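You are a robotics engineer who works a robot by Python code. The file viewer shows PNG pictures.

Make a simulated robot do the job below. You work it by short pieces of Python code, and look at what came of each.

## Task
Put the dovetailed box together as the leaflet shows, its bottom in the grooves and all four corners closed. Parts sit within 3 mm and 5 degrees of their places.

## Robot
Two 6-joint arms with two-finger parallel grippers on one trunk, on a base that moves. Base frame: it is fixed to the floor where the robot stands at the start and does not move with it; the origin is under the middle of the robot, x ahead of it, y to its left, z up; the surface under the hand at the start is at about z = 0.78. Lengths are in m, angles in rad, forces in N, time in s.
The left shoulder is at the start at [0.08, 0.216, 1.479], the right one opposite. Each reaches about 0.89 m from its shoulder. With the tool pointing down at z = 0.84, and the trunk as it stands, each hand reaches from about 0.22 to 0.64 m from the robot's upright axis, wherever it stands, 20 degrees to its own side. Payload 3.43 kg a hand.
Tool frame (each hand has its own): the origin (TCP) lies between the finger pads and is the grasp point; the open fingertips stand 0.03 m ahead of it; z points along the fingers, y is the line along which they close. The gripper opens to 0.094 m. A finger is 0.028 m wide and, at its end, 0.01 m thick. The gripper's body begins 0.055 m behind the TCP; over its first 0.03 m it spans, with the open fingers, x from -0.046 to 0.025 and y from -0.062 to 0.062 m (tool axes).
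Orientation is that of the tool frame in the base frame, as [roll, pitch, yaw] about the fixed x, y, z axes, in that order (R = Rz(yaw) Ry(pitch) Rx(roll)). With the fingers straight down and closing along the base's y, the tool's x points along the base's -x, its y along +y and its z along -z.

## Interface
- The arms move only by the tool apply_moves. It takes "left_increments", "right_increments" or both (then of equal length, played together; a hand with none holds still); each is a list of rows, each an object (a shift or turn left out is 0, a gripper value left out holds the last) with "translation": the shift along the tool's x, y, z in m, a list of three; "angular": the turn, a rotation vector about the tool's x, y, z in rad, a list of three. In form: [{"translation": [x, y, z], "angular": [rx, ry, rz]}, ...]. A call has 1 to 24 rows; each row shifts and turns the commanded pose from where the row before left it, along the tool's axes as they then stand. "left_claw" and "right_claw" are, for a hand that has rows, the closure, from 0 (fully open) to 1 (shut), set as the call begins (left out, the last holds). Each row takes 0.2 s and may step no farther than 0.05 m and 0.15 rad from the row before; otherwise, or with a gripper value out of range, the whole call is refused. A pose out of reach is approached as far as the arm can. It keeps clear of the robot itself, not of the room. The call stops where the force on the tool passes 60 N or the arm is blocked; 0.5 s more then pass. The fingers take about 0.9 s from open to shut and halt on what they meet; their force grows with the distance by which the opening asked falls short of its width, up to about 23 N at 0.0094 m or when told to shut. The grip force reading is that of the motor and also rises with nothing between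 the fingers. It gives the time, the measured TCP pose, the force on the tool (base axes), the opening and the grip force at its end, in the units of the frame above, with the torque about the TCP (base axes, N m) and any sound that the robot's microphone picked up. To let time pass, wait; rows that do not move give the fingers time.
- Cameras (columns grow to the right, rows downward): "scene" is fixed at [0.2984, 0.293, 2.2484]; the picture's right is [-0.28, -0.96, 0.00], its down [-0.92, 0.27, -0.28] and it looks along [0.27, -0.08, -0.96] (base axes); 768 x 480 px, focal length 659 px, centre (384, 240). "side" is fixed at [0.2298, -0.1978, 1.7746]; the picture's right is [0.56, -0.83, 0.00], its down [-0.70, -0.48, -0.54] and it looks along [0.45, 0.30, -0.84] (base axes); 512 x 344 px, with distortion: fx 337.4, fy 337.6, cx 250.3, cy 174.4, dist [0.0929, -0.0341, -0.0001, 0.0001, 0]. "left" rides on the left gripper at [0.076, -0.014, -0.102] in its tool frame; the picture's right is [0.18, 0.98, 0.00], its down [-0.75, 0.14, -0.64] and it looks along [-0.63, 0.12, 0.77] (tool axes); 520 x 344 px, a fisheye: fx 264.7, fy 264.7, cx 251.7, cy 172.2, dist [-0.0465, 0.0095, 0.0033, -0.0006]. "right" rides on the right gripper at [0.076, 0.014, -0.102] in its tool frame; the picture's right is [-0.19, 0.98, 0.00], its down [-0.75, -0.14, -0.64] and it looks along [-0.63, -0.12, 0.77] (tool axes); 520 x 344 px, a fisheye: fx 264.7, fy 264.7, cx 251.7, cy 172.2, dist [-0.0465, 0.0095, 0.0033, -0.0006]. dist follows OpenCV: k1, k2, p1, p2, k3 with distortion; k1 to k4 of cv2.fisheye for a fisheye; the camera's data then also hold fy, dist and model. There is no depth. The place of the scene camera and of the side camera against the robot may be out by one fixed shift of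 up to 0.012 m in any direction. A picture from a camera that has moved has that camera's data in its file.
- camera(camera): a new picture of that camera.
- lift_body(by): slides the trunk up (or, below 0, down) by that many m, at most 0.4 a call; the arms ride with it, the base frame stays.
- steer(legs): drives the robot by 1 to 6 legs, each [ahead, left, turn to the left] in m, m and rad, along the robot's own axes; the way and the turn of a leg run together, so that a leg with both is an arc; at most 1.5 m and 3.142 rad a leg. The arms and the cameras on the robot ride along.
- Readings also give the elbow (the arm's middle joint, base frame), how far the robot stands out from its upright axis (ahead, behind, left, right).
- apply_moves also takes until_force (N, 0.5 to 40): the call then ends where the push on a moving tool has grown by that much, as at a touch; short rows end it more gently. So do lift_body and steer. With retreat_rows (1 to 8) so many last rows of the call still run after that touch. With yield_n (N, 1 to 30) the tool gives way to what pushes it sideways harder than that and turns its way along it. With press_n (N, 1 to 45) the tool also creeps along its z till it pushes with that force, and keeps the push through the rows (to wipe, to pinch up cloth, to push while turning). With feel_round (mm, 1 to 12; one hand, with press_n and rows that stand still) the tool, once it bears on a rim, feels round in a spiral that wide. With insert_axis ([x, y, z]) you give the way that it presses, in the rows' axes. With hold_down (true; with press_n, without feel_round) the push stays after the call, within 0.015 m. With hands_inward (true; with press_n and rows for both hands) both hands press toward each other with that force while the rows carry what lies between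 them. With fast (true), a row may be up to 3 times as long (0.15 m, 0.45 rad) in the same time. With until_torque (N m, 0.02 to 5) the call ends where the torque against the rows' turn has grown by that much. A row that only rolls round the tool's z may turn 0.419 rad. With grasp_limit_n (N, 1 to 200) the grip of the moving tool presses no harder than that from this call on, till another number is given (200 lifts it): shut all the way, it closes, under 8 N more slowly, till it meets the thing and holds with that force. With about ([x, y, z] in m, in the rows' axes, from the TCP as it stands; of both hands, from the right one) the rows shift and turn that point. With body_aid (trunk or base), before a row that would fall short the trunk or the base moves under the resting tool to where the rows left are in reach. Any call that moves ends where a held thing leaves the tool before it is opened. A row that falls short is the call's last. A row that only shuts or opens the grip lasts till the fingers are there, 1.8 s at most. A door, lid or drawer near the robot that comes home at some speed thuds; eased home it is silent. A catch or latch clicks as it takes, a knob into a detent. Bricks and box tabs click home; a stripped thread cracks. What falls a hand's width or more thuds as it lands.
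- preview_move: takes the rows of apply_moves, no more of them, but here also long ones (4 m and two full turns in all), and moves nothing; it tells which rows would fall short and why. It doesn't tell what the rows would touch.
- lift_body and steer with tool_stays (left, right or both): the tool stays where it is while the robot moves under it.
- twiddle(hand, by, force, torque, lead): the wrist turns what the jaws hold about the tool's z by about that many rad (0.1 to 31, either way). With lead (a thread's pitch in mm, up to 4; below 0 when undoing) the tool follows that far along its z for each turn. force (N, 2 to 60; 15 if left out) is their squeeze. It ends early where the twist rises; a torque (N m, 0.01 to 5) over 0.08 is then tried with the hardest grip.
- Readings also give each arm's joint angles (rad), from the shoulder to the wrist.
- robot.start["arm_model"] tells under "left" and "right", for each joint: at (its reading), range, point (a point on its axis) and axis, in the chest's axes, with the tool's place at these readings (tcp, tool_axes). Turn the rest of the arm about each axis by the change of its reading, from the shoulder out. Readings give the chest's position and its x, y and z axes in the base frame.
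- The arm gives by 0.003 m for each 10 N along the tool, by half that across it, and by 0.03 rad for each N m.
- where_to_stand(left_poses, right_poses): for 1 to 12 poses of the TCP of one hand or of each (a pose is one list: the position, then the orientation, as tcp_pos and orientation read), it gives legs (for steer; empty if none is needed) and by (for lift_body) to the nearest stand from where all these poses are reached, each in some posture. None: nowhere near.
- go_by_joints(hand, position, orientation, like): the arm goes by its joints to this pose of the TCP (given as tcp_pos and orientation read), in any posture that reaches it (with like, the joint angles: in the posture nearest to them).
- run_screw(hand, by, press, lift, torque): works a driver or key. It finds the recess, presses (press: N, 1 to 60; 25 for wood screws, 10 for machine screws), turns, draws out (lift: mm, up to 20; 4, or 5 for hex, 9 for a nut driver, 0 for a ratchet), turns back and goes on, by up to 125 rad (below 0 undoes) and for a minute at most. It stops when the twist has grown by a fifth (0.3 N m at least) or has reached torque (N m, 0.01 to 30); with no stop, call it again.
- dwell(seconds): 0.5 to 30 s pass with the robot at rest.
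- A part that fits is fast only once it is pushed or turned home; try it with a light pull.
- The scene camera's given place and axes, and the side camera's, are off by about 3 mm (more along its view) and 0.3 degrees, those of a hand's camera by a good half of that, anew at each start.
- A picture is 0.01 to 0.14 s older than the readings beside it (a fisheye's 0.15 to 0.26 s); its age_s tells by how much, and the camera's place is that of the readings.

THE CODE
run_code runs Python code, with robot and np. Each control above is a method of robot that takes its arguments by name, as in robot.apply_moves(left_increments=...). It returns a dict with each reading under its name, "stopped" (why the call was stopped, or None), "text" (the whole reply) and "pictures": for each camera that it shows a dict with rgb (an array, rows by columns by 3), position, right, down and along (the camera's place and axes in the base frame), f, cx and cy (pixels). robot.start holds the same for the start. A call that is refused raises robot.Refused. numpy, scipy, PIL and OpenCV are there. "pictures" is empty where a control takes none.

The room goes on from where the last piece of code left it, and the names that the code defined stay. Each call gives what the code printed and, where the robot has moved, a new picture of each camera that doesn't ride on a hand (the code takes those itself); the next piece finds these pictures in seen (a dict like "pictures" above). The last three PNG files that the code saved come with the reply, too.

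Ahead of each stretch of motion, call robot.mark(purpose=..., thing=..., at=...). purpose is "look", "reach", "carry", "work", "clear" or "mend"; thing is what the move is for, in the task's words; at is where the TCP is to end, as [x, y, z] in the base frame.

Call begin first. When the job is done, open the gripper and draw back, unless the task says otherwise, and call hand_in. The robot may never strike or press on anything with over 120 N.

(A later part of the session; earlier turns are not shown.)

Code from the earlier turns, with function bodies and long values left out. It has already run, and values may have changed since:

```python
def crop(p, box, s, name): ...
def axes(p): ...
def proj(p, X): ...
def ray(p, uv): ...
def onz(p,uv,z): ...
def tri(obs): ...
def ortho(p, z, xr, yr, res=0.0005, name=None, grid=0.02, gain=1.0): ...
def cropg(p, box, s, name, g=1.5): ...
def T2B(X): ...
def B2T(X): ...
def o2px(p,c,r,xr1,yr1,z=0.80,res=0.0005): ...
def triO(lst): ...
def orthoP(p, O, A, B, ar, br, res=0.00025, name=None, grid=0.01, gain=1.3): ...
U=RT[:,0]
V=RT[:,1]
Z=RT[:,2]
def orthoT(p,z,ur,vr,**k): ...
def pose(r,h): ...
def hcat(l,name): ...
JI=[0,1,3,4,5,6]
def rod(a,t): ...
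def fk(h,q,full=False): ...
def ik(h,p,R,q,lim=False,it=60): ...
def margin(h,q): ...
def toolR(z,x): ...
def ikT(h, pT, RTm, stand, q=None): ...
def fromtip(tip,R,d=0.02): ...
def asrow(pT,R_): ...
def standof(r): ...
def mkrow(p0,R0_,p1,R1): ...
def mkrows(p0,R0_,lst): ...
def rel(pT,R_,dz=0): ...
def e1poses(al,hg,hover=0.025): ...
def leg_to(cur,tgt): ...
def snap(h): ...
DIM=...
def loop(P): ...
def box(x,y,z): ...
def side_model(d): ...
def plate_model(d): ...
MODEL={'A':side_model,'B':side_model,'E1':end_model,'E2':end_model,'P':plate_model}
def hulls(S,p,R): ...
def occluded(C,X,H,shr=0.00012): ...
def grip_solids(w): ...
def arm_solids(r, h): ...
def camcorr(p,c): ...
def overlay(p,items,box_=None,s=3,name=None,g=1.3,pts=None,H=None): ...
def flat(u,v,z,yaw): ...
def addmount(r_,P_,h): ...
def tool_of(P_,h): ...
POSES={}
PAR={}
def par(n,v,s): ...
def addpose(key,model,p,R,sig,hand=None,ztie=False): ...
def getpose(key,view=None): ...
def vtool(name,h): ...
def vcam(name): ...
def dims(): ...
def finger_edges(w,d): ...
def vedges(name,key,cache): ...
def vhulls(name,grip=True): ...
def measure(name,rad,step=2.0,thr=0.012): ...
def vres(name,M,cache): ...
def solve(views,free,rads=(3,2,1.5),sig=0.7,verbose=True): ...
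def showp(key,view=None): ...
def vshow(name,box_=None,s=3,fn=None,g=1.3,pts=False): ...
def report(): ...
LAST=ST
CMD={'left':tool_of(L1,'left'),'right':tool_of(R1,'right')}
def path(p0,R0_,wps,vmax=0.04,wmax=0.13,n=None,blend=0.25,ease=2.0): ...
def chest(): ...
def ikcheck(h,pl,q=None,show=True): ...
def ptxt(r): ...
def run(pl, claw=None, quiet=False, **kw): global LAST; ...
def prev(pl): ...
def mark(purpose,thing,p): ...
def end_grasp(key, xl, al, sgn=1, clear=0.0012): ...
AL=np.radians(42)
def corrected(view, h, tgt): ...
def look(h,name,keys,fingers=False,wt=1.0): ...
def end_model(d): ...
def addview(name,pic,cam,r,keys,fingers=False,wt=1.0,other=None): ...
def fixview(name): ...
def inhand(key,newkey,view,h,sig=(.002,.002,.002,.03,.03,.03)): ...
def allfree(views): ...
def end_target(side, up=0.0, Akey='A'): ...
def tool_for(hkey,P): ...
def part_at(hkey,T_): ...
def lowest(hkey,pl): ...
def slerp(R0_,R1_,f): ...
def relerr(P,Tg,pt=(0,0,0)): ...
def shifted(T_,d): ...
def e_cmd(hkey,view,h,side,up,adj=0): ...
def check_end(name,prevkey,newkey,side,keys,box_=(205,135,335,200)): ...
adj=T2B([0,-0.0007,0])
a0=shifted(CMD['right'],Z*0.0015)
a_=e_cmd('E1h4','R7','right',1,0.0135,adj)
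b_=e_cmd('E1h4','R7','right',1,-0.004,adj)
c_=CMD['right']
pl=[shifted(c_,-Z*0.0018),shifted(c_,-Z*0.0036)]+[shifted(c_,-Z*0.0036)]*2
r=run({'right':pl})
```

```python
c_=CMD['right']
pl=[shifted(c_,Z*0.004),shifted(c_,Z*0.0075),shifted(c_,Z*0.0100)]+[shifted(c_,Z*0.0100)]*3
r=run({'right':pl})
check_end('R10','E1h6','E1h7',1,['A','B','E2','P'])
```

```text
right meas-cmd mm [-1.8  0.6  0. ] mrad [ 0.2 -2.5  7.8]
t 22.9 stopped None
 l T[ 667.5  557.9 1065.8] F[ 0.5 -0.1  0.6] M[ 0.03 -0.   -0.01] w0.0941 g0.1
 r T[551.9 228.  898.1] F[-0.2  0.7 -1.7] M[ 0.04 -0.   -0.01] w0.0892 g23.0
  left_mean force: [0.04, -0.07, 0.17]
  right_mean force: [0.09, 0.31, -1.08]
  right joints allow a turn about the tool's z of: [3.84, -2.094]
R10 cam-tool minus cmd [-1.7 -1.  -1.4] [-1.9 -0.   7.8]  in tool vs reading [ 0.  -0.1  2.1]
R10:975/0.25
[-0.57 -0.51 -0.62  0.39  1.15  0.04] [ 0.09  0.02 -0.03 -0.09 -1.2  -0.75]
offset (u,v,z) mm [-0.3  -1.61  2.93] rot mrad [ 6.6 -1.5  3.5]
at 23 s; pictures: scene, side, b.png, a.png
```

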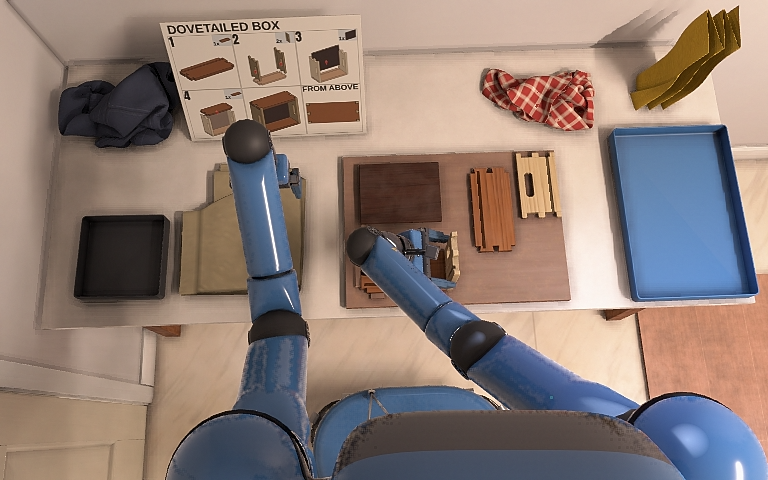

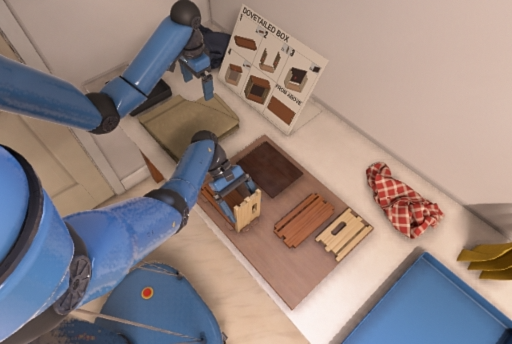

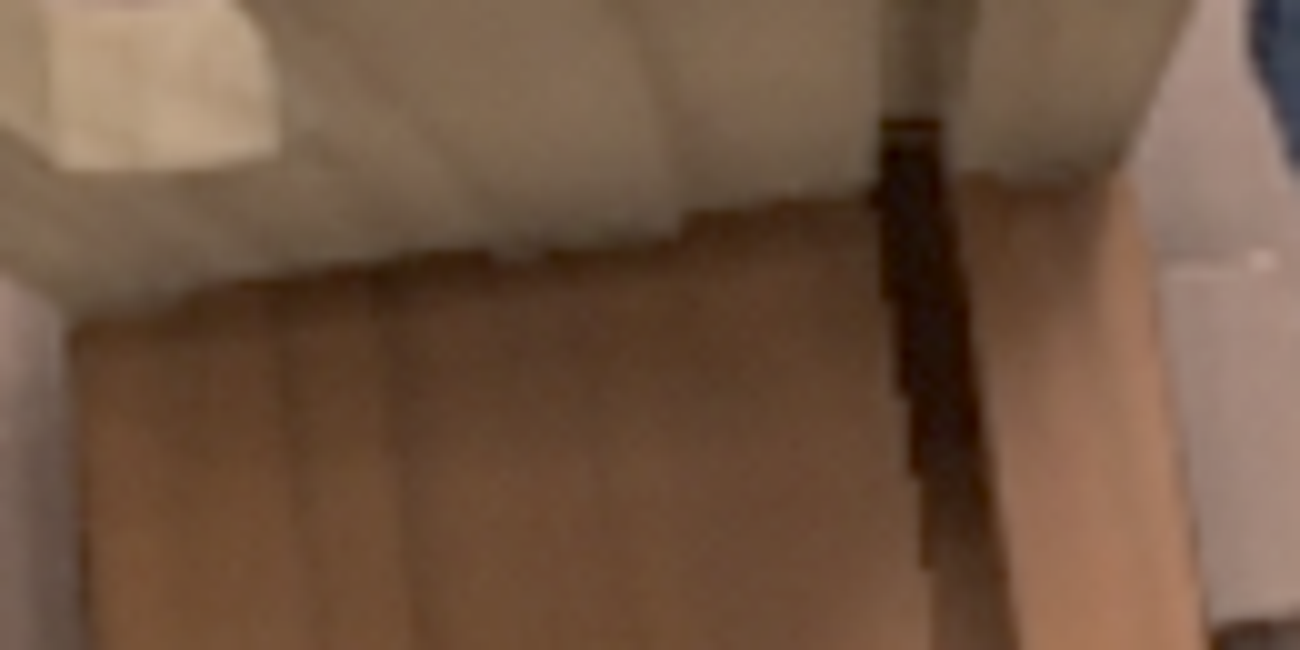

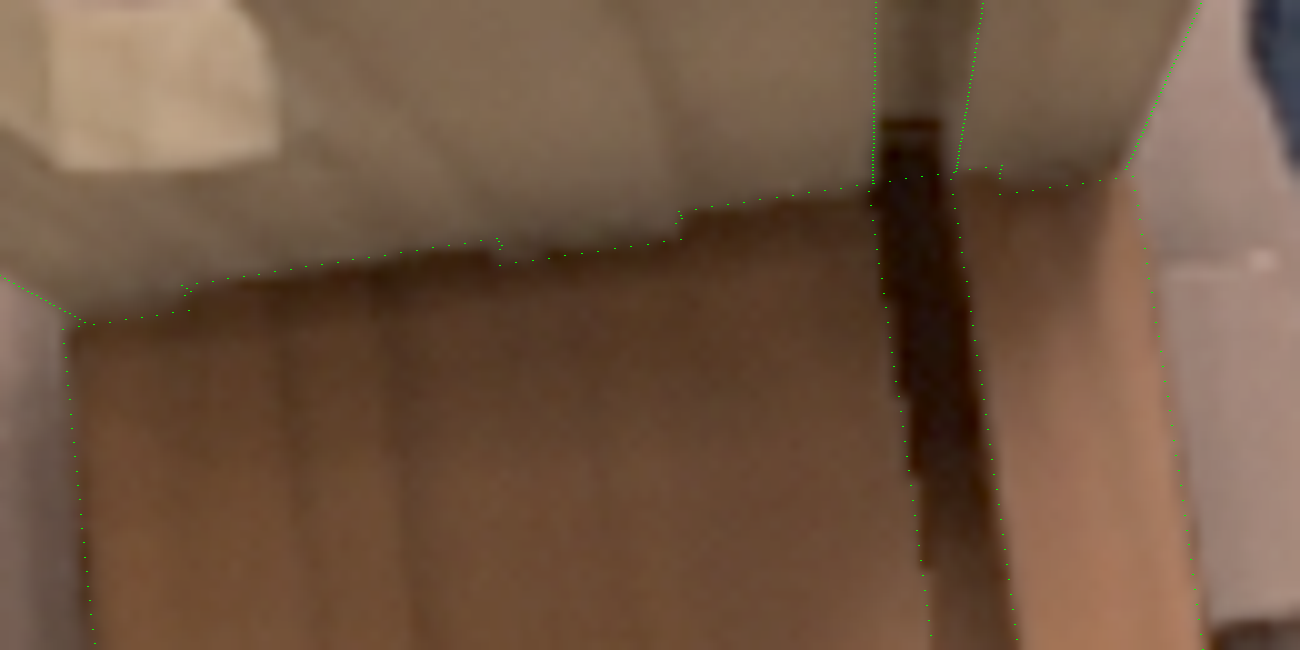

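```python
c_=shifted(CMD['right'],V*0.0014)
pl=[c_,c_]+[shifted(c_,-Z*d) for d in (0.002,0.004,0.006,0.008,0.0100)]+[shifted(c_,-Z*0.0100)]*3
r=run({'right':pl})
check_end('R11','E1h7','E1h8',1,['A','B','E2','P'])
```

```text
right meas-cmd mm [-0.7  0.5  6.7] mrad [-17.8  -0.9   3.3]
t 25.0 stopped None
 l T[ 666.2  557.9 1064.8] F[ 0.3  0.2 -0.3] M[-0.03  0.03  0.  ] w0.0941 g0.0
 r T[553.  229.3 894.8] F[ 1.7 -1.  16.3] M[-0.44  0.16 -0.02] w0.0892 g22.9
  left_mean force: [-0.18, -0.01, -0.57]
  right_mean force: [1.13, -1.66, 16.34]
  right joints allow a turn about the tool's z of: [3.665, -2.094]
R11 cam-tool minus cmd [-0.8  0.6  6.8] [-20.   -0.8   6. ]  in tool vs reading [-0.1  0.1 -0.2]
R11:970/0.23
[-1.73  0.18 -0.83  0.17  0.16 -1.98] [-0.    0.01  0.01  0.05  0.91  0.16]
offset (u,v,z) mm [-0.23 -0.09  0.04] rot mrad [-9.6  0.6  1.6]
at 25 s; pictures: scene, side, b.png, a.png
```

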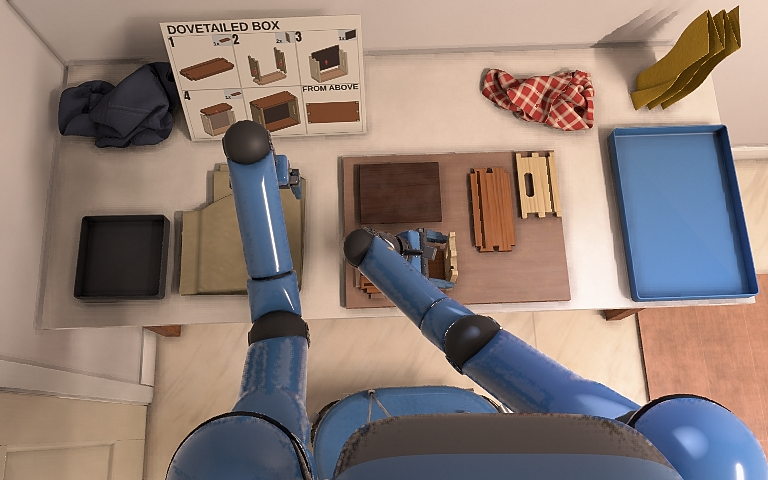

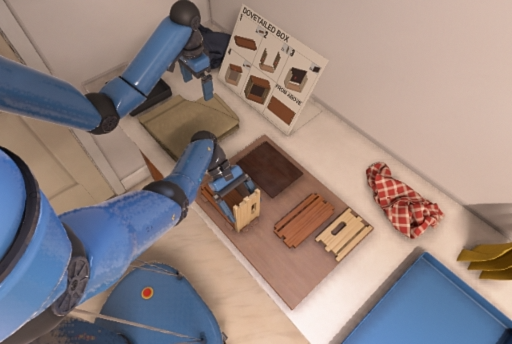

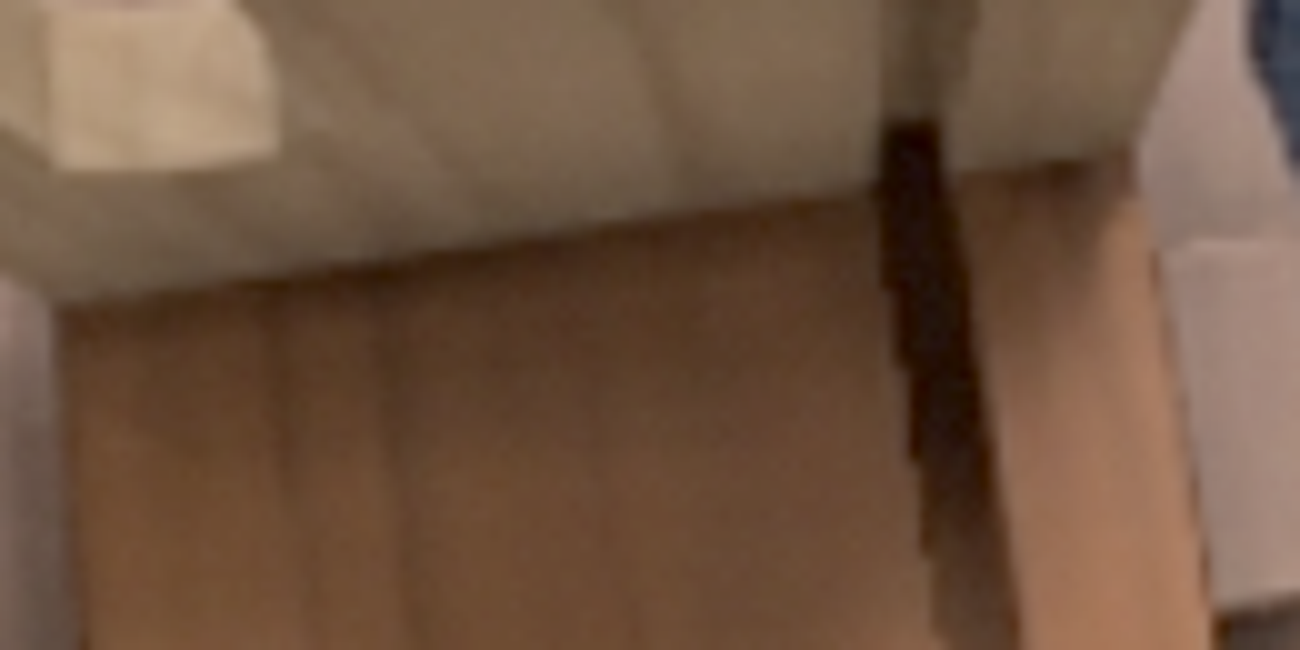

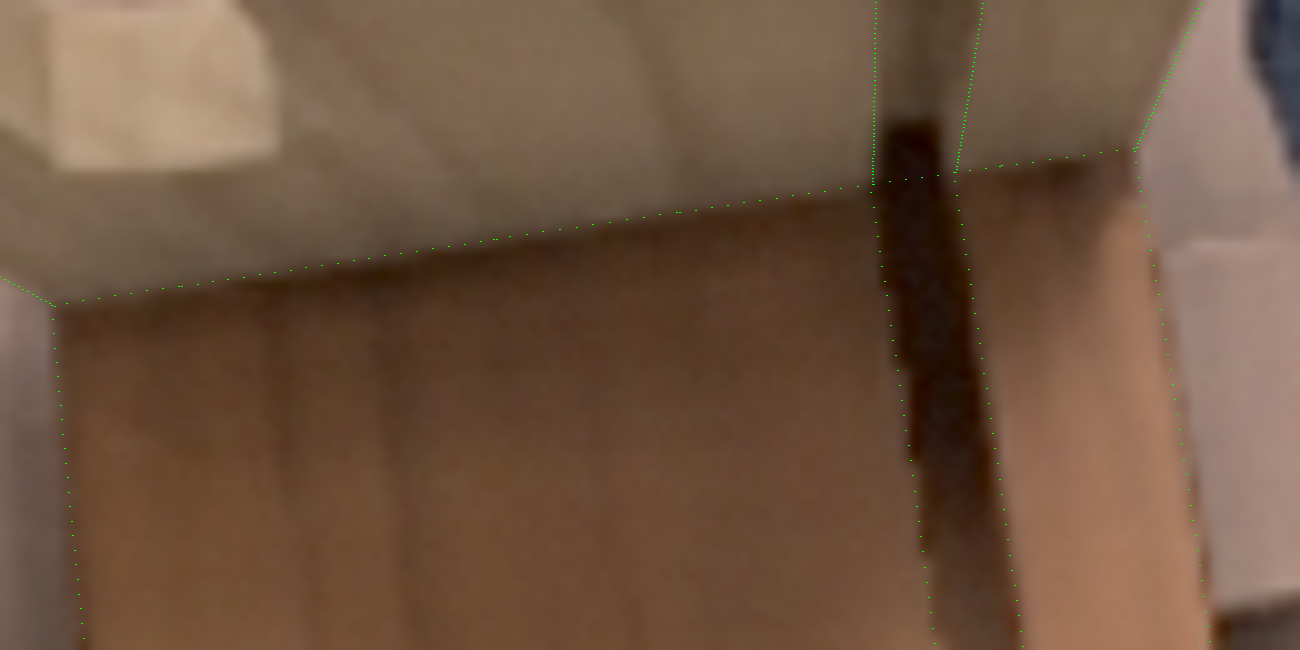

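```python
c_=CMD['right']
pl=[shifted(c_,Z*0.004),shifted(c_,Z*0.0075),shifted(c_,Z*0.0100)]+[shifted(c_,Z*0.0100)]*3
r=run({'right':pl})
check_end('R12','E1h8','E1h9',1,['A','B','E2','P'])
```

```text
right meas-cmd mm [-3.  -0.9 -0.4] mrad [-1.8 -1.8  7. ]
t 26.3 stopped None
 l T[ 666.5  558.6 1065.1] F[0.8 0.3 0.3] M[ 0.01  0.01 -0.01] w0.0941 g0.1
 r T[550.7 227.9 897.7] F[ 0.3 -0.1 -1.4] M[0.04 0.02 0.02] w0.0892 g22.9
  left_mean force: [-0.18, -0.04, 0.38]
  right_mean force: [0.01, -0.06, -0.6]
  right joints allow a turn about the tool's z of: [3.84, -2.094]
R12 cam-tool minus cmd [-1.2 -1.2  0.1] [-2.7 -0.1  7.1]  in tool vs reading [ 0.5 -1.8 -0.1]
R12:978/0.24
[-1.06 -0.8  -0.72  0.52  0.6  -0.33] [-0.01  0.01 -0.   -0.05 -0.09 -0.14]
offset (u,v,z) mm [-0.41 -0.65  3.16] rot mrad [ 6.5 -1.   3.1]
at 26 s; pictures: scene, side, b.png, a.png
```

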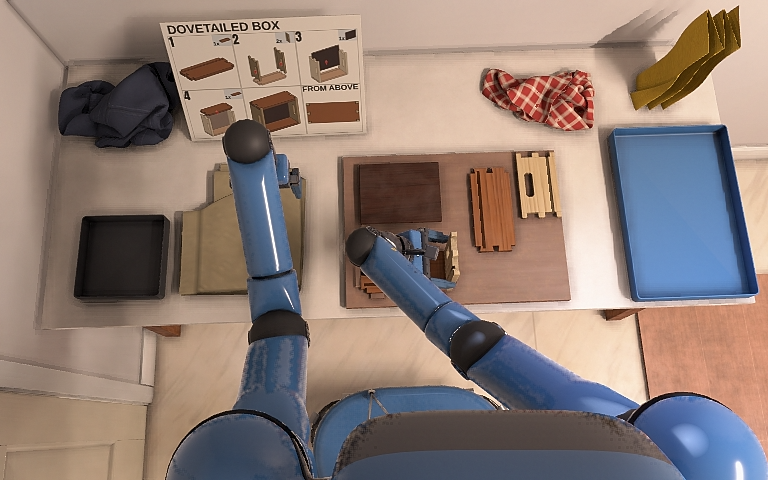

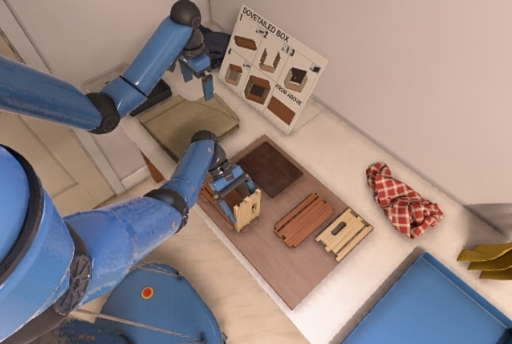

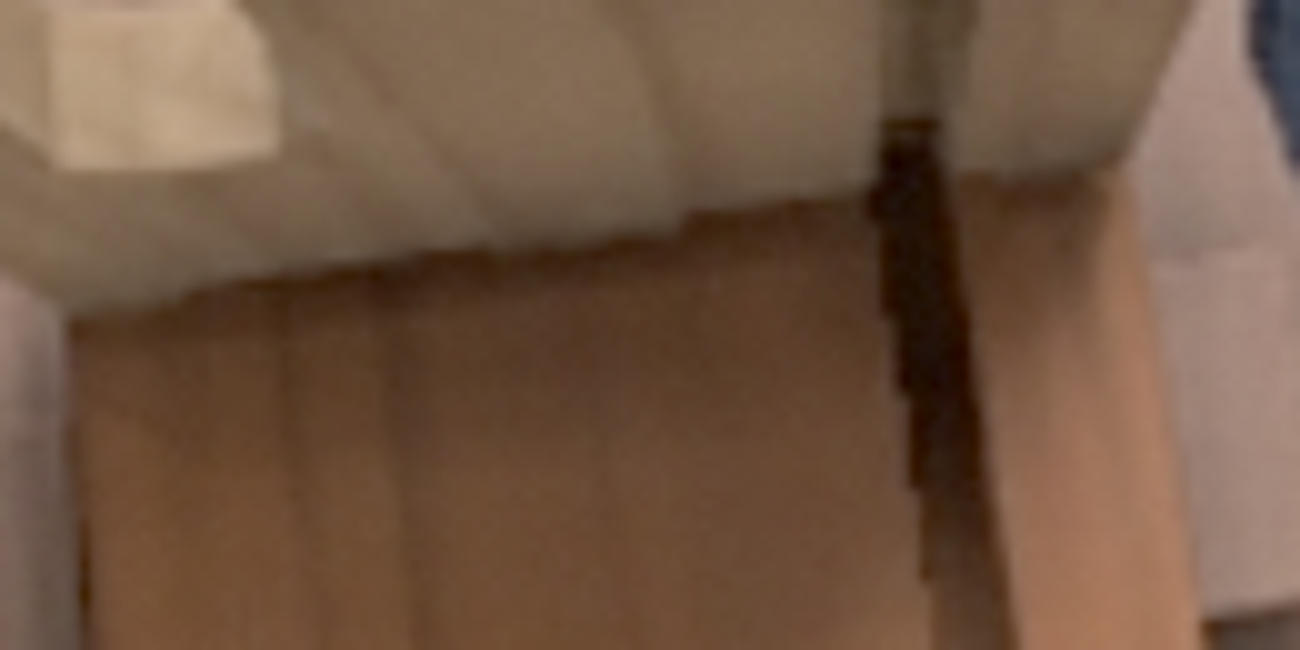

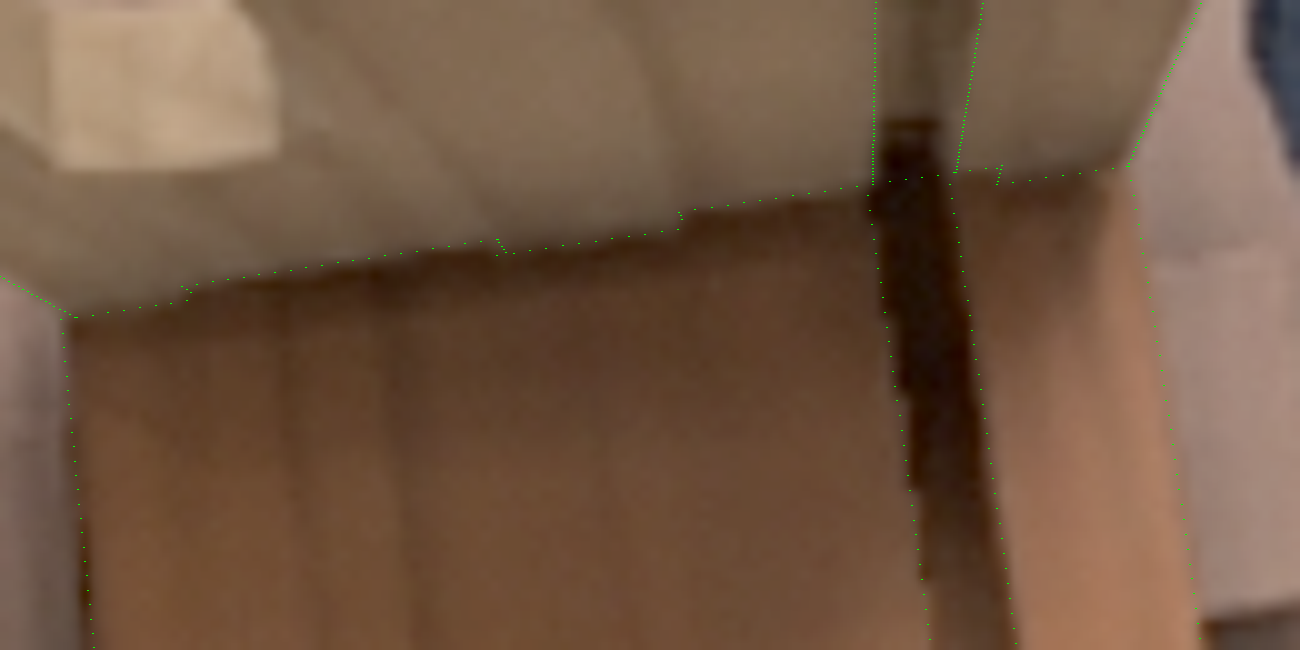

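```python
c_=shifted(CMD['right'],V*0.0001)   # 3.1 mm above home
pl=[shifted(c_,Z*d-V*e) for d,e in ((0.004,0),(0.009,0.0003),(0.012,0.0005),(0.009,0.0005),(0.006,0.0005),(0.003,0.0002),(0.0,0),(-0.003,0),(-0.006,0),(-0.009,0),(-0.0105,0),(-0.0105,0),(-0.0105,0),(-0.0105,0))]
r=run({'right':pl},until_force=30)
if not r['stopped']:
    r=run({'right':[shifted(c_,-Z*0.007)]+[shifted(c_,-Z*0.0038)]*3})
    r=run({'right':[shifted(c_,-Z*d) for d in (0.003,0.0023,0.0016,0.001,0.001,0.001,0.001)]},until_force=4)
check_end('R13','E1h9','E1h10',1,['A','B','E2','P'])
```

```text
right meas-cmd mm [-2.   1.4  6.1] mrad [-16.8  -0.9   4.3]
t 29.3 stopped None
 l T[ 666.7  558.  1065.7] F[0.  0.4 0. ] M[-0.   -0.02  0.  ] w0.0941 g0.0
 r T[551.7 230.3 893.7] F[ 0.8 -1.7 15.4] M[-0.43  0.14  0.05] w0.0892 g23.6
  left_mean force: [0.37, -0.09, 0.06]
  right_mean force: [0.86, -1.24, 16.1]
  right joints allow a turn about the tool's z of: [3.665, -2.094]
right meas-cmd mm [-3.1 -0.3 -0.4] mrad [-1.8 -3.1  6.5]
t 30.2 stopped None
 l T[ 666.1  558.9 1065.5] F[ 0.3 -0.1  0.4] M[ 0.01 -0.01 -0.02] w0.0941 g0.1
 r T[550.6 228.6 893.9] F[ 1.1 -0.2 -1. ] M[-0.03 -0.03  0.01] w0.0892 g23.7
  left_mean force: [-0.01, 0.04, -0.01]
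  right_mean force: [0.59, -0.31, 0.8]
  right joints allow a turn about the tool's z of: [3.665, -2.094]
right meas-cmd mm [-1.8 -0.8 -0.5] mrad [-0.8  0.2  3.8]
t 31.9 stopped None
 l T[ 666.2  558.7 1065.2] F[ 0.3 -0.5  0.6] M[-0.01  0.02  0.  ] w0.0941 g0.1
 r T[552.  228.1 896.6] F[ 0.4 -0.2 -1.5] M[ 0.03 -0.01  0.02] w0.0892 g22.5
  left_mean force: [0.22, 0.07, 0.24]
  right_mean force: [-0.15, 0.26, -1.11]
  right joints allow a turn about the tool's z of: [3.84, -2.094]
R13 cam-tool minus cmd [-1.7 -1.7 -1. ] [-2.7 -0.9  6.9]  in tool vs reading [ 0.2 -0.   1. ]
R13:983/0.24
[-1.34 -0.76 -0.98  1.11  0.51 -0.85] [ 0.01 -0.02 -0.02  0.34 -0.39  0.02]
offset (u,v,z) mm [-0.16 -0.38  1.52] rot mrad [ 6.7 -0.4  2.5]
at 32 s; pictures: scene, side, b.png, a.png
```

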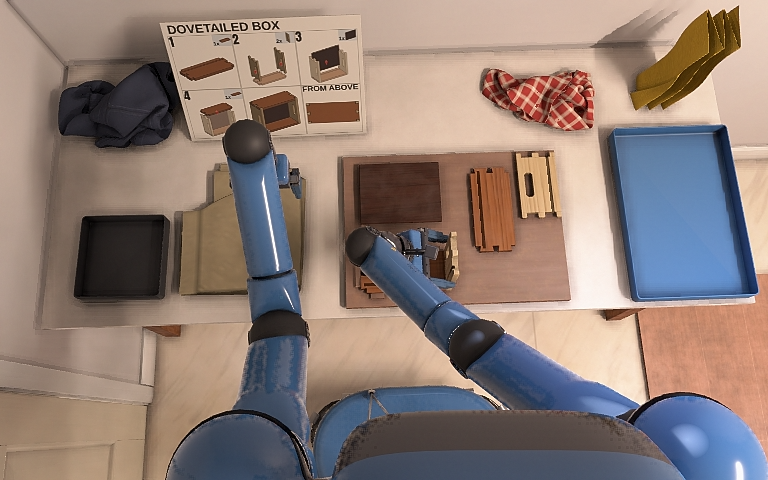

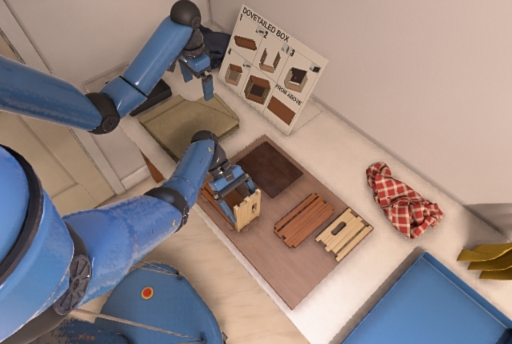

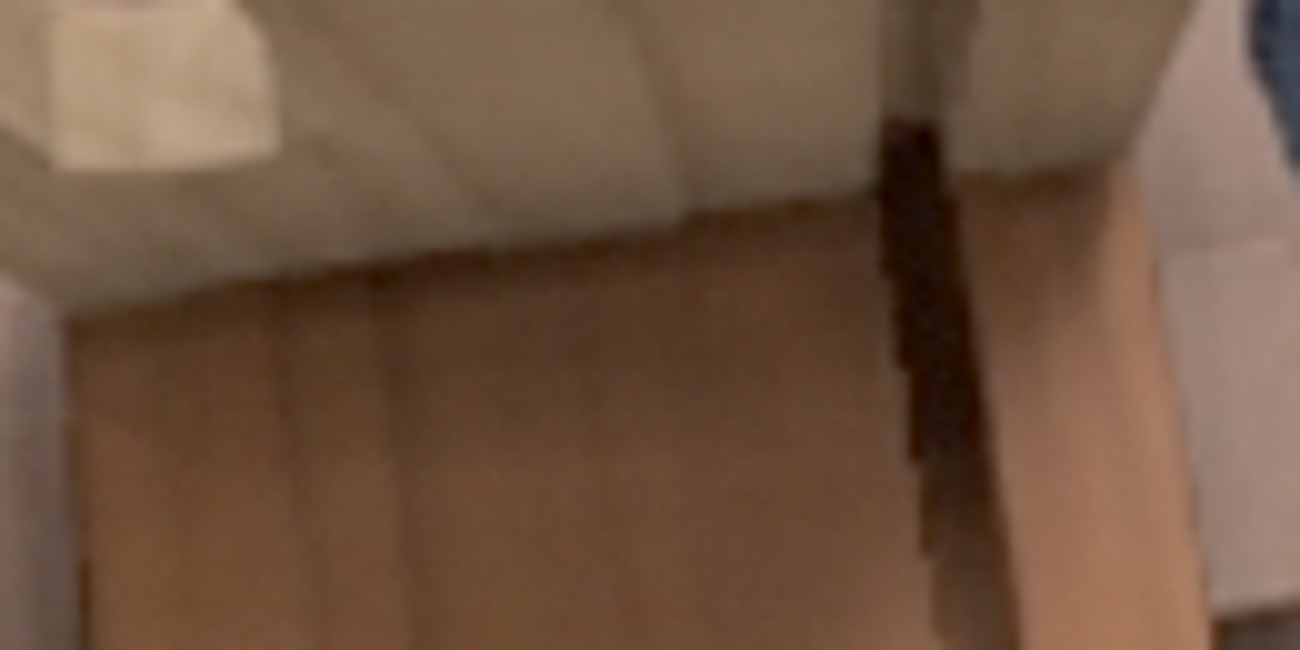

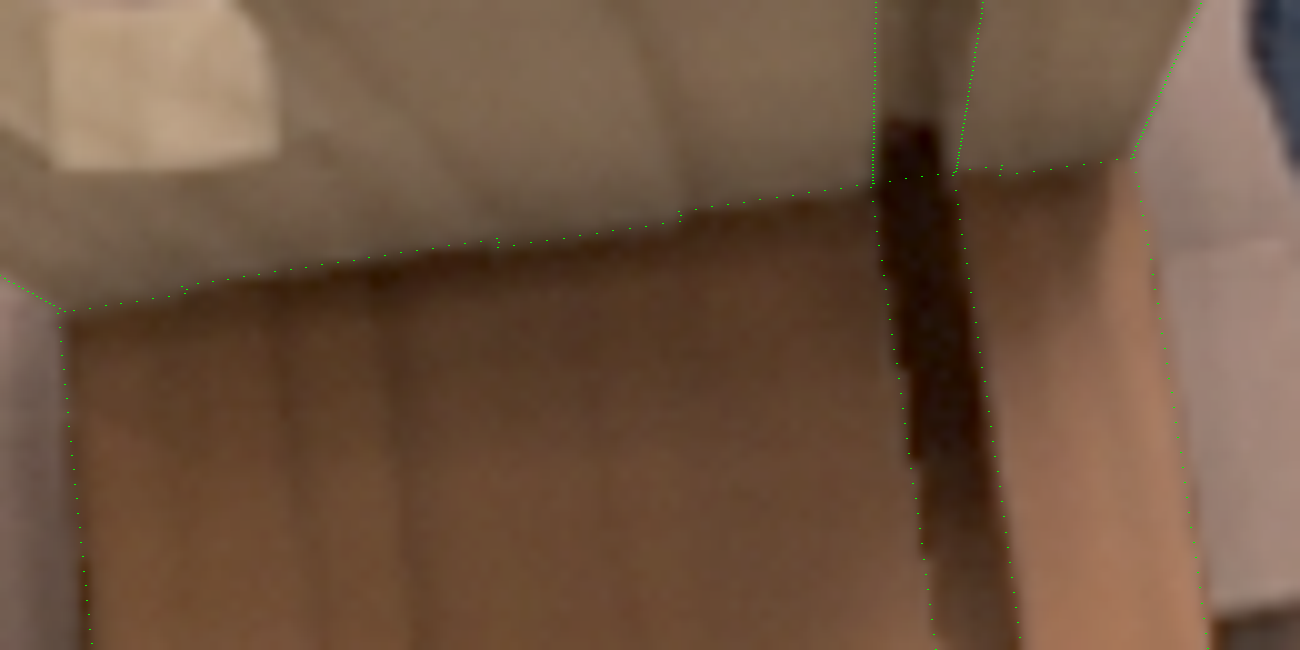

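```python
mark('carry','first end of the box',LAST['right_tcp_pos'])
a_=e_cmd('E1h10','R13','right',1,-0.0012,T2B([0,-0.0002,0]))
r=run({'right':path(*CMD['right'],[a_],n=2,ease=0.1)+[a_]*2})
mark('clear','first end of the box',CMD['right'][0]-CMD['right'][1][:,2]*0.03)
r=run({'right':[CMD['right']]},claw={'right':0.0})
def hand_points(T_,w,h):
    p,R=T_; sy=1 if h=='right' else -1; P=[]
    for s in (1,-1):
        for z,th in ((0.03,0.010),(0.01,0.015),(-0.02,0.018),(-0.055,0.02)):
            P+=[(x,s*(w/2+y),z) for x in (-0.014,0.014) for y in (0,th)]
    P+=[(x,y,z) for x in (-0.046,0.025) for y in np.linspace(-0.062,0.062,5) for z in (-0.055,-0.085)]
    P+=[(0.05*np.cos(a),0.06*np.sin(a),z) for a in np.arange(0,6.28,0.5) for z in (-0.11,-0.14,-0.17,-0.205,-0.24)]
    P+=[(0.076+a,0.014*sy+b,-0.102+c) for a in (-.02,.02) for b in(-.022,.022) for c in (-.025,.012)]
    return np.array(P)@R.T+p
def sdist(X,H): return np.min([np.max(X@e[:,:3].T+e[:,3],1) for e in H],0)
def clearance(pl,h,w,H,held=None):
    out=[]; c,Rc=chest(); q=np.array(LAST[h+'_joint angles'])[JI]
    for T_ in pl:
        d=sdist(hand_points(T_,w,h),H).min()
        q,e=ik(h,Rc.T@(T_[0]-c),Rc.T@T_[1],q); P=fk(h,q,True)[2]@Rc.T+c
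        F=np.r_[np.linspace(P[2],P[3],4),np.linspace(P[3],P[4],8)]; d=min(d,sdist(F,H).min()-0.045)
        if held:
            p,R=part_at(held,T_); E=MODEL[POSES[held]['model']](DIM)[0]; X=np.concatenate([E[:,0]+(E[:,1]-E[:,0])*f for f in np.linspace(0,1,9)])
            d=min(d,sdist(X@R.T+p,H).min())
        out.append(d)
    return np.round(np.array(out)*1000).astype(int)
addpose('E1s','E1',*end_target(1),[.001,.001,.0015,.01,.02,.01])
def obst(keys): return sum([hulls(MODEL[POSES[k]['model']](DIM)[1],*getpose(k)) for k in keys],[])
g2=end_grasp('E2',0.02,AL,-1,0.0022); pre2=(g2[0]+Z*0.028-U*0.012,g2[1]); c0=CMD['right']
wp=[(c0[0]+V*0.028+Z*0.012,c0[1]),(T2B([0.575,0.285,1.005]),slerp(c0[1],pre2[1],0.25)),(T2B([0.65,0.14,1.02]),slerp(c0[1],pre2[1],0.62)),(T2B([0.69,0.01,0.94]),slerp(c0[1],pre2[1],0.92)),pre2]
pl=path(*c0,wp,vmax=0.035,wmax=0.13,blend=1.0,ease=2.5)
ikcheck('right',pl+[g2]); print(clearance(pl,'right',0.094,obst(['E1s']))); prev({'right':pl})
```

```text
right meas-cmd mm [-0.8  0.4  0.6] mrad [ 2.  -0.2  0.3]
t 33.0 stopped None
 l T[ 666.3  558.6 1065.2] F[ 0.8 -0.1 -0.7] M[-0.01 -0.   -0.01] w0.0941 g0.1
 r T[553.2 230.1 894.8] F[-0.5 -1.  -0.3] M[-0.11  0.    0.07] w0.0892 g23.2
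  left_mean force: [0.06, 0.15, 0.25]
  right_mean force: [-0.24, -0.52, -0.78]
  right joints allow a turn about the tool's z of: [3.665, -2.094]
right meas-cmd mm [-0.4  0.6  0.2] mrad [ 2.  -0.2  0.3]
t 33.8 stopped None
 l T[ 666.3  558.8 1065.1] F[-0.1  0.8 -0.1] M[ 0.01 -0.01  0.01] w0.0941 g0.1
 r T[553.6 230.3 894.4] F[-0.2  0.3 -0.8] M[0.02 0.   0.02] w0.0940 g0.0
  left_mean force: [-0.02, 0.01, 0.12]
  right_mean force: [-0.16, -0.19, 0.05]
  right joints allow a turn about the tool's z of: [3.665, -2.094]
right n 22 margin 0.03 at(row,joint)(5, 5) err 0.0000 maxdq 0.23 q [ 0.21  0.29  0.87  0.32 -0.46 -0.44]
[  1   9  17  23  25  34  40  33  21  13  12  21  32  48  61  80 105 115
 123 127 126]
every row is in reach
at 34 s; pictures: scene, side
```

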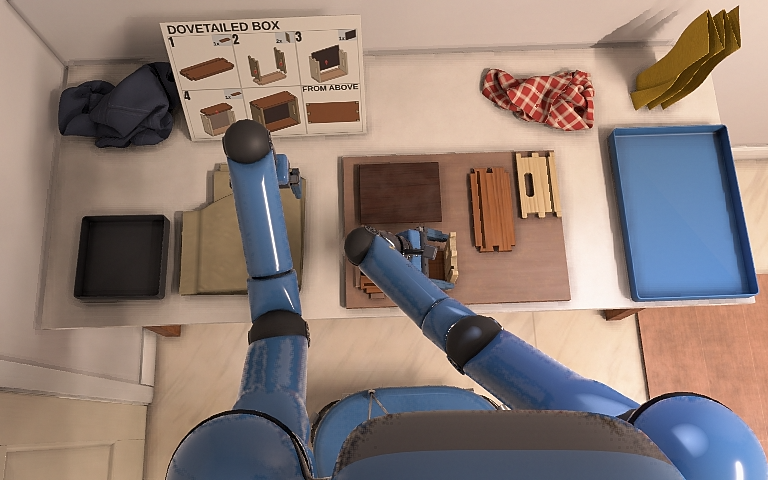

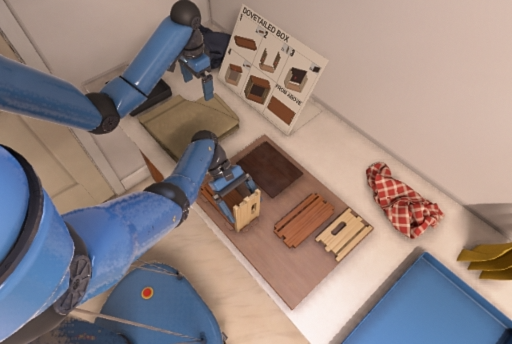

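```python
R14=look('right','R14',['A','B','E2','P','E1s'],True)
solve(['R14'],['v_R14','p_E1s'],rads=(4,3,2,1.5)); relerr(getpose('E1s'),end_target(1),np.array([-0.08,0,-0.006]))
s1=(c0[0]+V*0.004+Z*0.001,c0[1]); s2=(c0[0]+V*0.014+Z*0.004,c0[1])
wp=[(c0[0]+V*0.04+Z*0.02,slerp(c0[1],pre2[1],0.04)),(T2B([0.585,0.29,1.02]),slerp(c0[1],pre2[1],0.30)),(T2B([0.66,0.15,1.04]),slerp(c0[1],pre2[1],0.62)),(T2B([0.69,0.01,0.95]),slerp(c0[1],pre2[1],0.92)),pre2]
pl=[s1,s2]+path(*s2,wp,vmax=0.035,wmax=0.13,blend=1.0,ease=2)
ikcheck('right',pl+[g2]); cl=clearance(pl,'right',0.094,obst(['E1s'])); print(cl)
t_=robot.preview_move(right_increments=mkrows(*c0,pl[:24]))['text']; print(t_)
if cl[3:].min()>18 and 'every row' in t_ and len(pl)<=24:
    mark('reach','second end of the box',g2[0])
    r=run({'right':pl})
    R15=look('right','R15',['A','B','E2','P','E1s'],True)
    solve(['R15'],['v_R15'],rads=(5,4,3,2,1.5)); print(PAR['v_R15']*1000)
    crop(R15,(0,0,520,344),2.6,'r.png'); vshow('R15',None,2.6,'a.png')
```

```text
R14 cam-tool minus cmd [-1.1 -0.2 -0. ] [-1.6  1.3  0.7]  in tool vs reading [0.3 0.7 0.7]
R14:990/0.24
offset (u,v,z) mm [-0.05  0.64 -0.09] rot mrad [ 2.1 -1.1 -3.9]
right n 23 margin 0.02 at(row,joint)(7, 5) err 0.0000 maxdq 0.23 q [ 0.21  0.29  0.87  0.32 -0.46 -0.44]
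[  1   3   9  20  26  29  39  45  53  41  32  30  34  39  47  64  81 104
 116 123 128 125]
every row is in reach
right meas-cmd mm [-2.5 -0.5 -1. ] mrad [ 3.4 -6.  -0.7]
t 38.7 stopped None
 l T[ 666.   558.7 1065.2] F[-0.2  0.   0.7] M[-0.03 -0.01  0.  ] w0.0941 g0.1
 r T[702.2 -20.8 856.9] F[-0.2 -1.   0.7] M[-0.    0.02 -0.03] w0.0940 g0.3
  right joints allow a turn about the tool's z of: [3.316, -2.618]
R15 cam-tool minus cmd [-2.8 -0.7 -1.6] [ 2.1 -3.5 -1.9]  in tool vs reading [ 0.6 -0.2  0.3]
R15:774/0.18
[-0.23199374  1.26663554 -0.74591416 -0.151561   -0.08795943 -0.66536198]
at 39 s; pictures: scene, side, r.png, a.png
```

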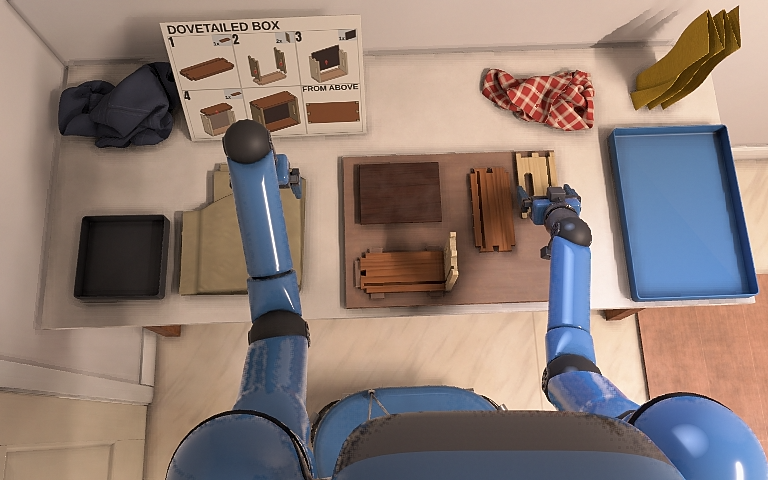

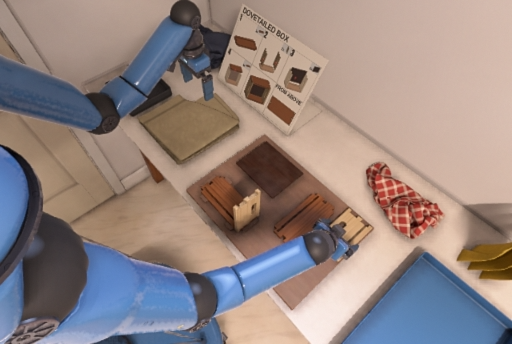

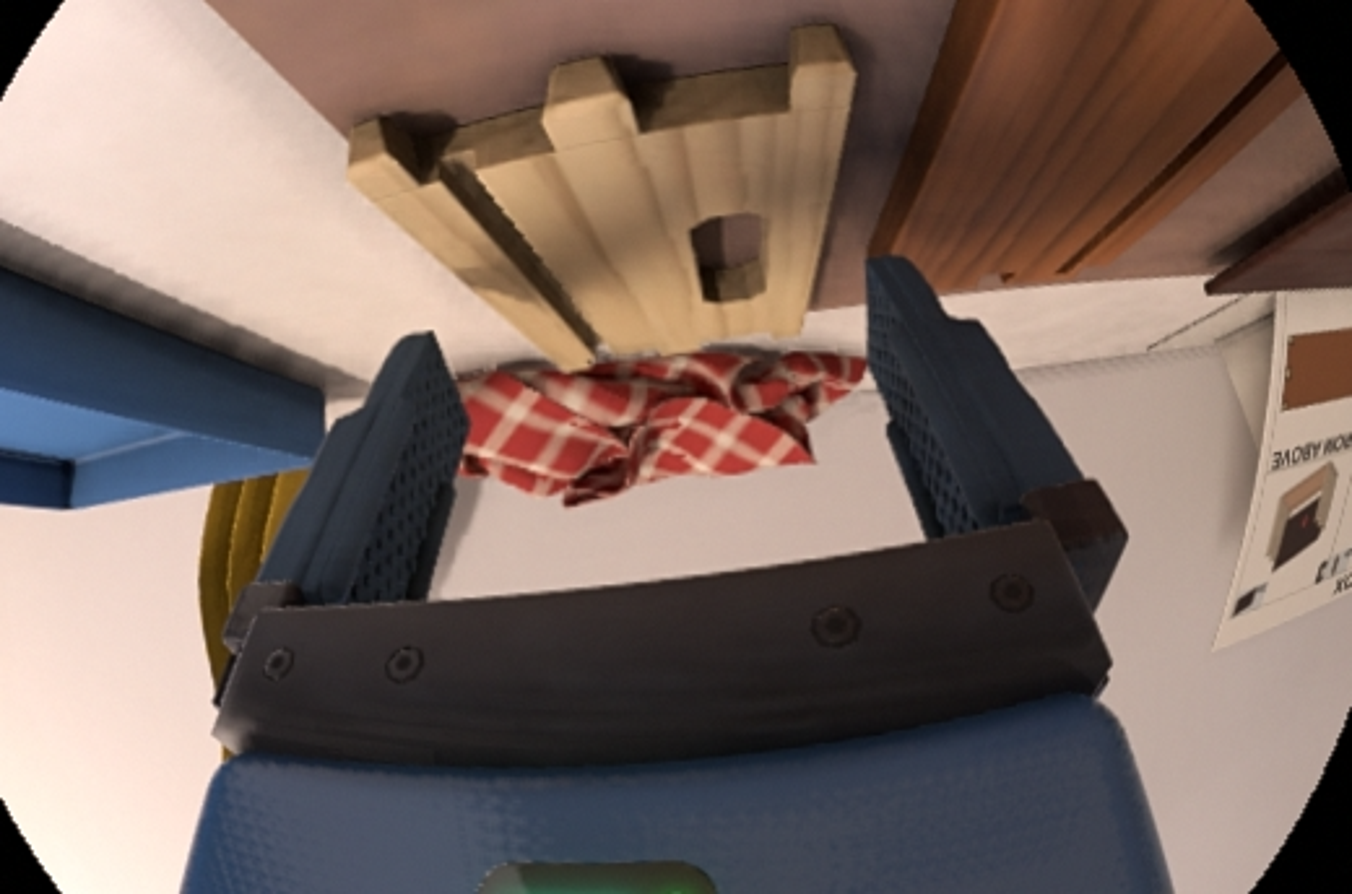

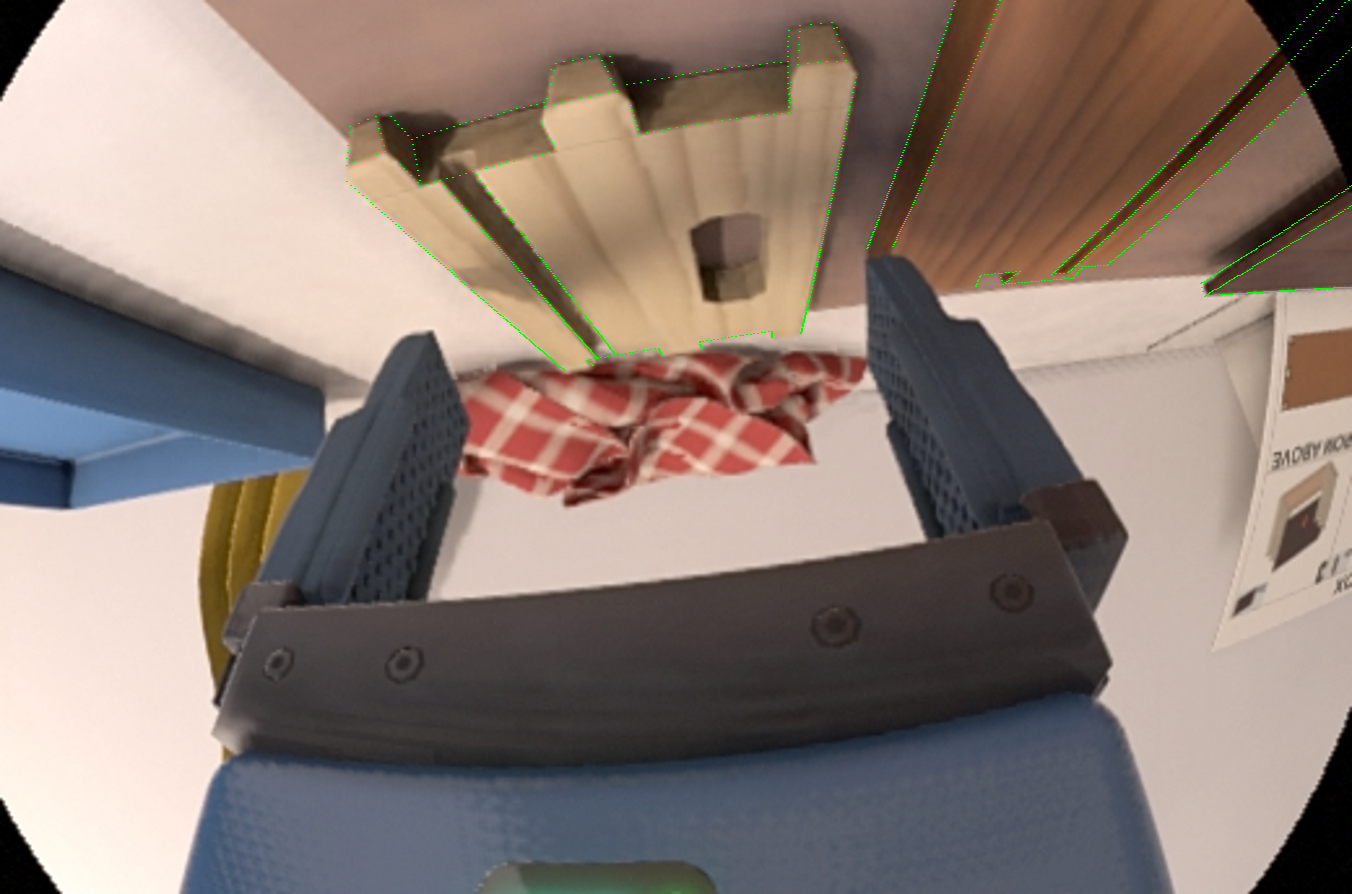

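```python
addview('S15',seen['scene'],'scene',LAST,['A','B','P','E1s'],wt=0.7); addview('D15',seen['side'],'side',LAST,['A','B','P','E1s'],wt=0.7)
av=['L0','R0','L1','R1','S0','S1','D0','R2','R3','R5','R14','R15','S15','D15']
solve(av,allfree(av),rads=(2,1.5,1.5)); print(PAR['cam_right']*1000,PAR['ztop'],PAR['v_R15']*1000)
for k in ('A','B','E2','P','E1s'): showp(k)
g2=end_grasp('E2',0.02,AL,-1,0.0022); g2c=corrected('R15','right',g2)
pl=path(*CMD['right'],[(g2c[0]+Z*0.013-U*0.003,g2c[1]),g2c],vmax=0.008)
r=run({'right':pl},until_force=4)
R16=look('right','R16',['B','E2','P'],True)
solve(['R16'],['v_R16'],rads=(5,3,2,1.5)); relerr(vtool('R16','right'),g2)
vshow('R16',None,2.6,'a.png'); None
```

```text
L0:632/0.15 R0:435/0.17 L1:134/0.15 R1:782/0.15 S0:476/0.18 S1:440/0.18 D0:221/0.16 R2:836/0.20 R3:841/0.20 R5:959/0.21 R14:1011/0.22 R15:777/0.17 S15:379/0.17 D15:131/0.28
[-0.35569036 -4.40360378  2.81003961 -2.82530717 -0.7362069  -1.54464874] [0.8084619] [-0.13389021  0.73265219 -0.37355264  0.01899102 -0.14487995 -0.41669605]
A [553.67 296.77 808.46] x [-0.0065 -1.      0.    ] y [ 1.     -0.0065  0.    ] sd [0.27 0.29 0.   0.   0.   1.67]
B [692.61  90.29 808.46] x [-1.      0.0057  0.    ] y [-0.0057 -1.      0.    ] sd [0.26 0.25 0.   0.   0.   1.54]
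E2 [747.32 -21.02 808.46] x [ 1.     -0.0026  0.    ] y [0.0026 1.     0.    ] sd [0.28 0.29 0.   0.   0.   1.72]
P [739.19 300.16 814.18] x [-0.0037 -1.      0.    ] y [ 1.     -0.0037  0.    ] sd [0.34 0.61 0.35 0.   0.   3.24]
E1s [552.95 209.31 876.6 ] x [-0.0012 -0.0017  1.    ] y [ 0.9999 -0.011   0.0012] sd [0.37 0.27 0.32 1.71 1.78 1.81]
right meas-cmd mm [-0.8 -1.4  1.6] mrad [-1.  -1.8 -1.4]
t 40.5 stopped None
 l T[ 666.2  558.7 1065.2] F[-0.3  0.   0.1] M[-0.    0.02  0.01] w0.0941 g0.0
 r T[719.  -22.5 832.2] F[ 0.8 -0.1 -0.2] M[-0.   -0.02  0.02] w0.0940 g0.1
  right joints allow a turn about the tool's z of: [3.491, -2.443]
R16 cam-tool minus cmd [-2.3 -0.4  0.6] [-2.5 -1.5  1.7]  in tool vs reading [ 1.9  1.1 -0.3]
R16:796/0.17
offset (u,v,z) mm [-0.1   0.77  2.39] rot mrad [-4.4  4.6  1.5]
at 41 s; pictures: scene, side, a.png
```

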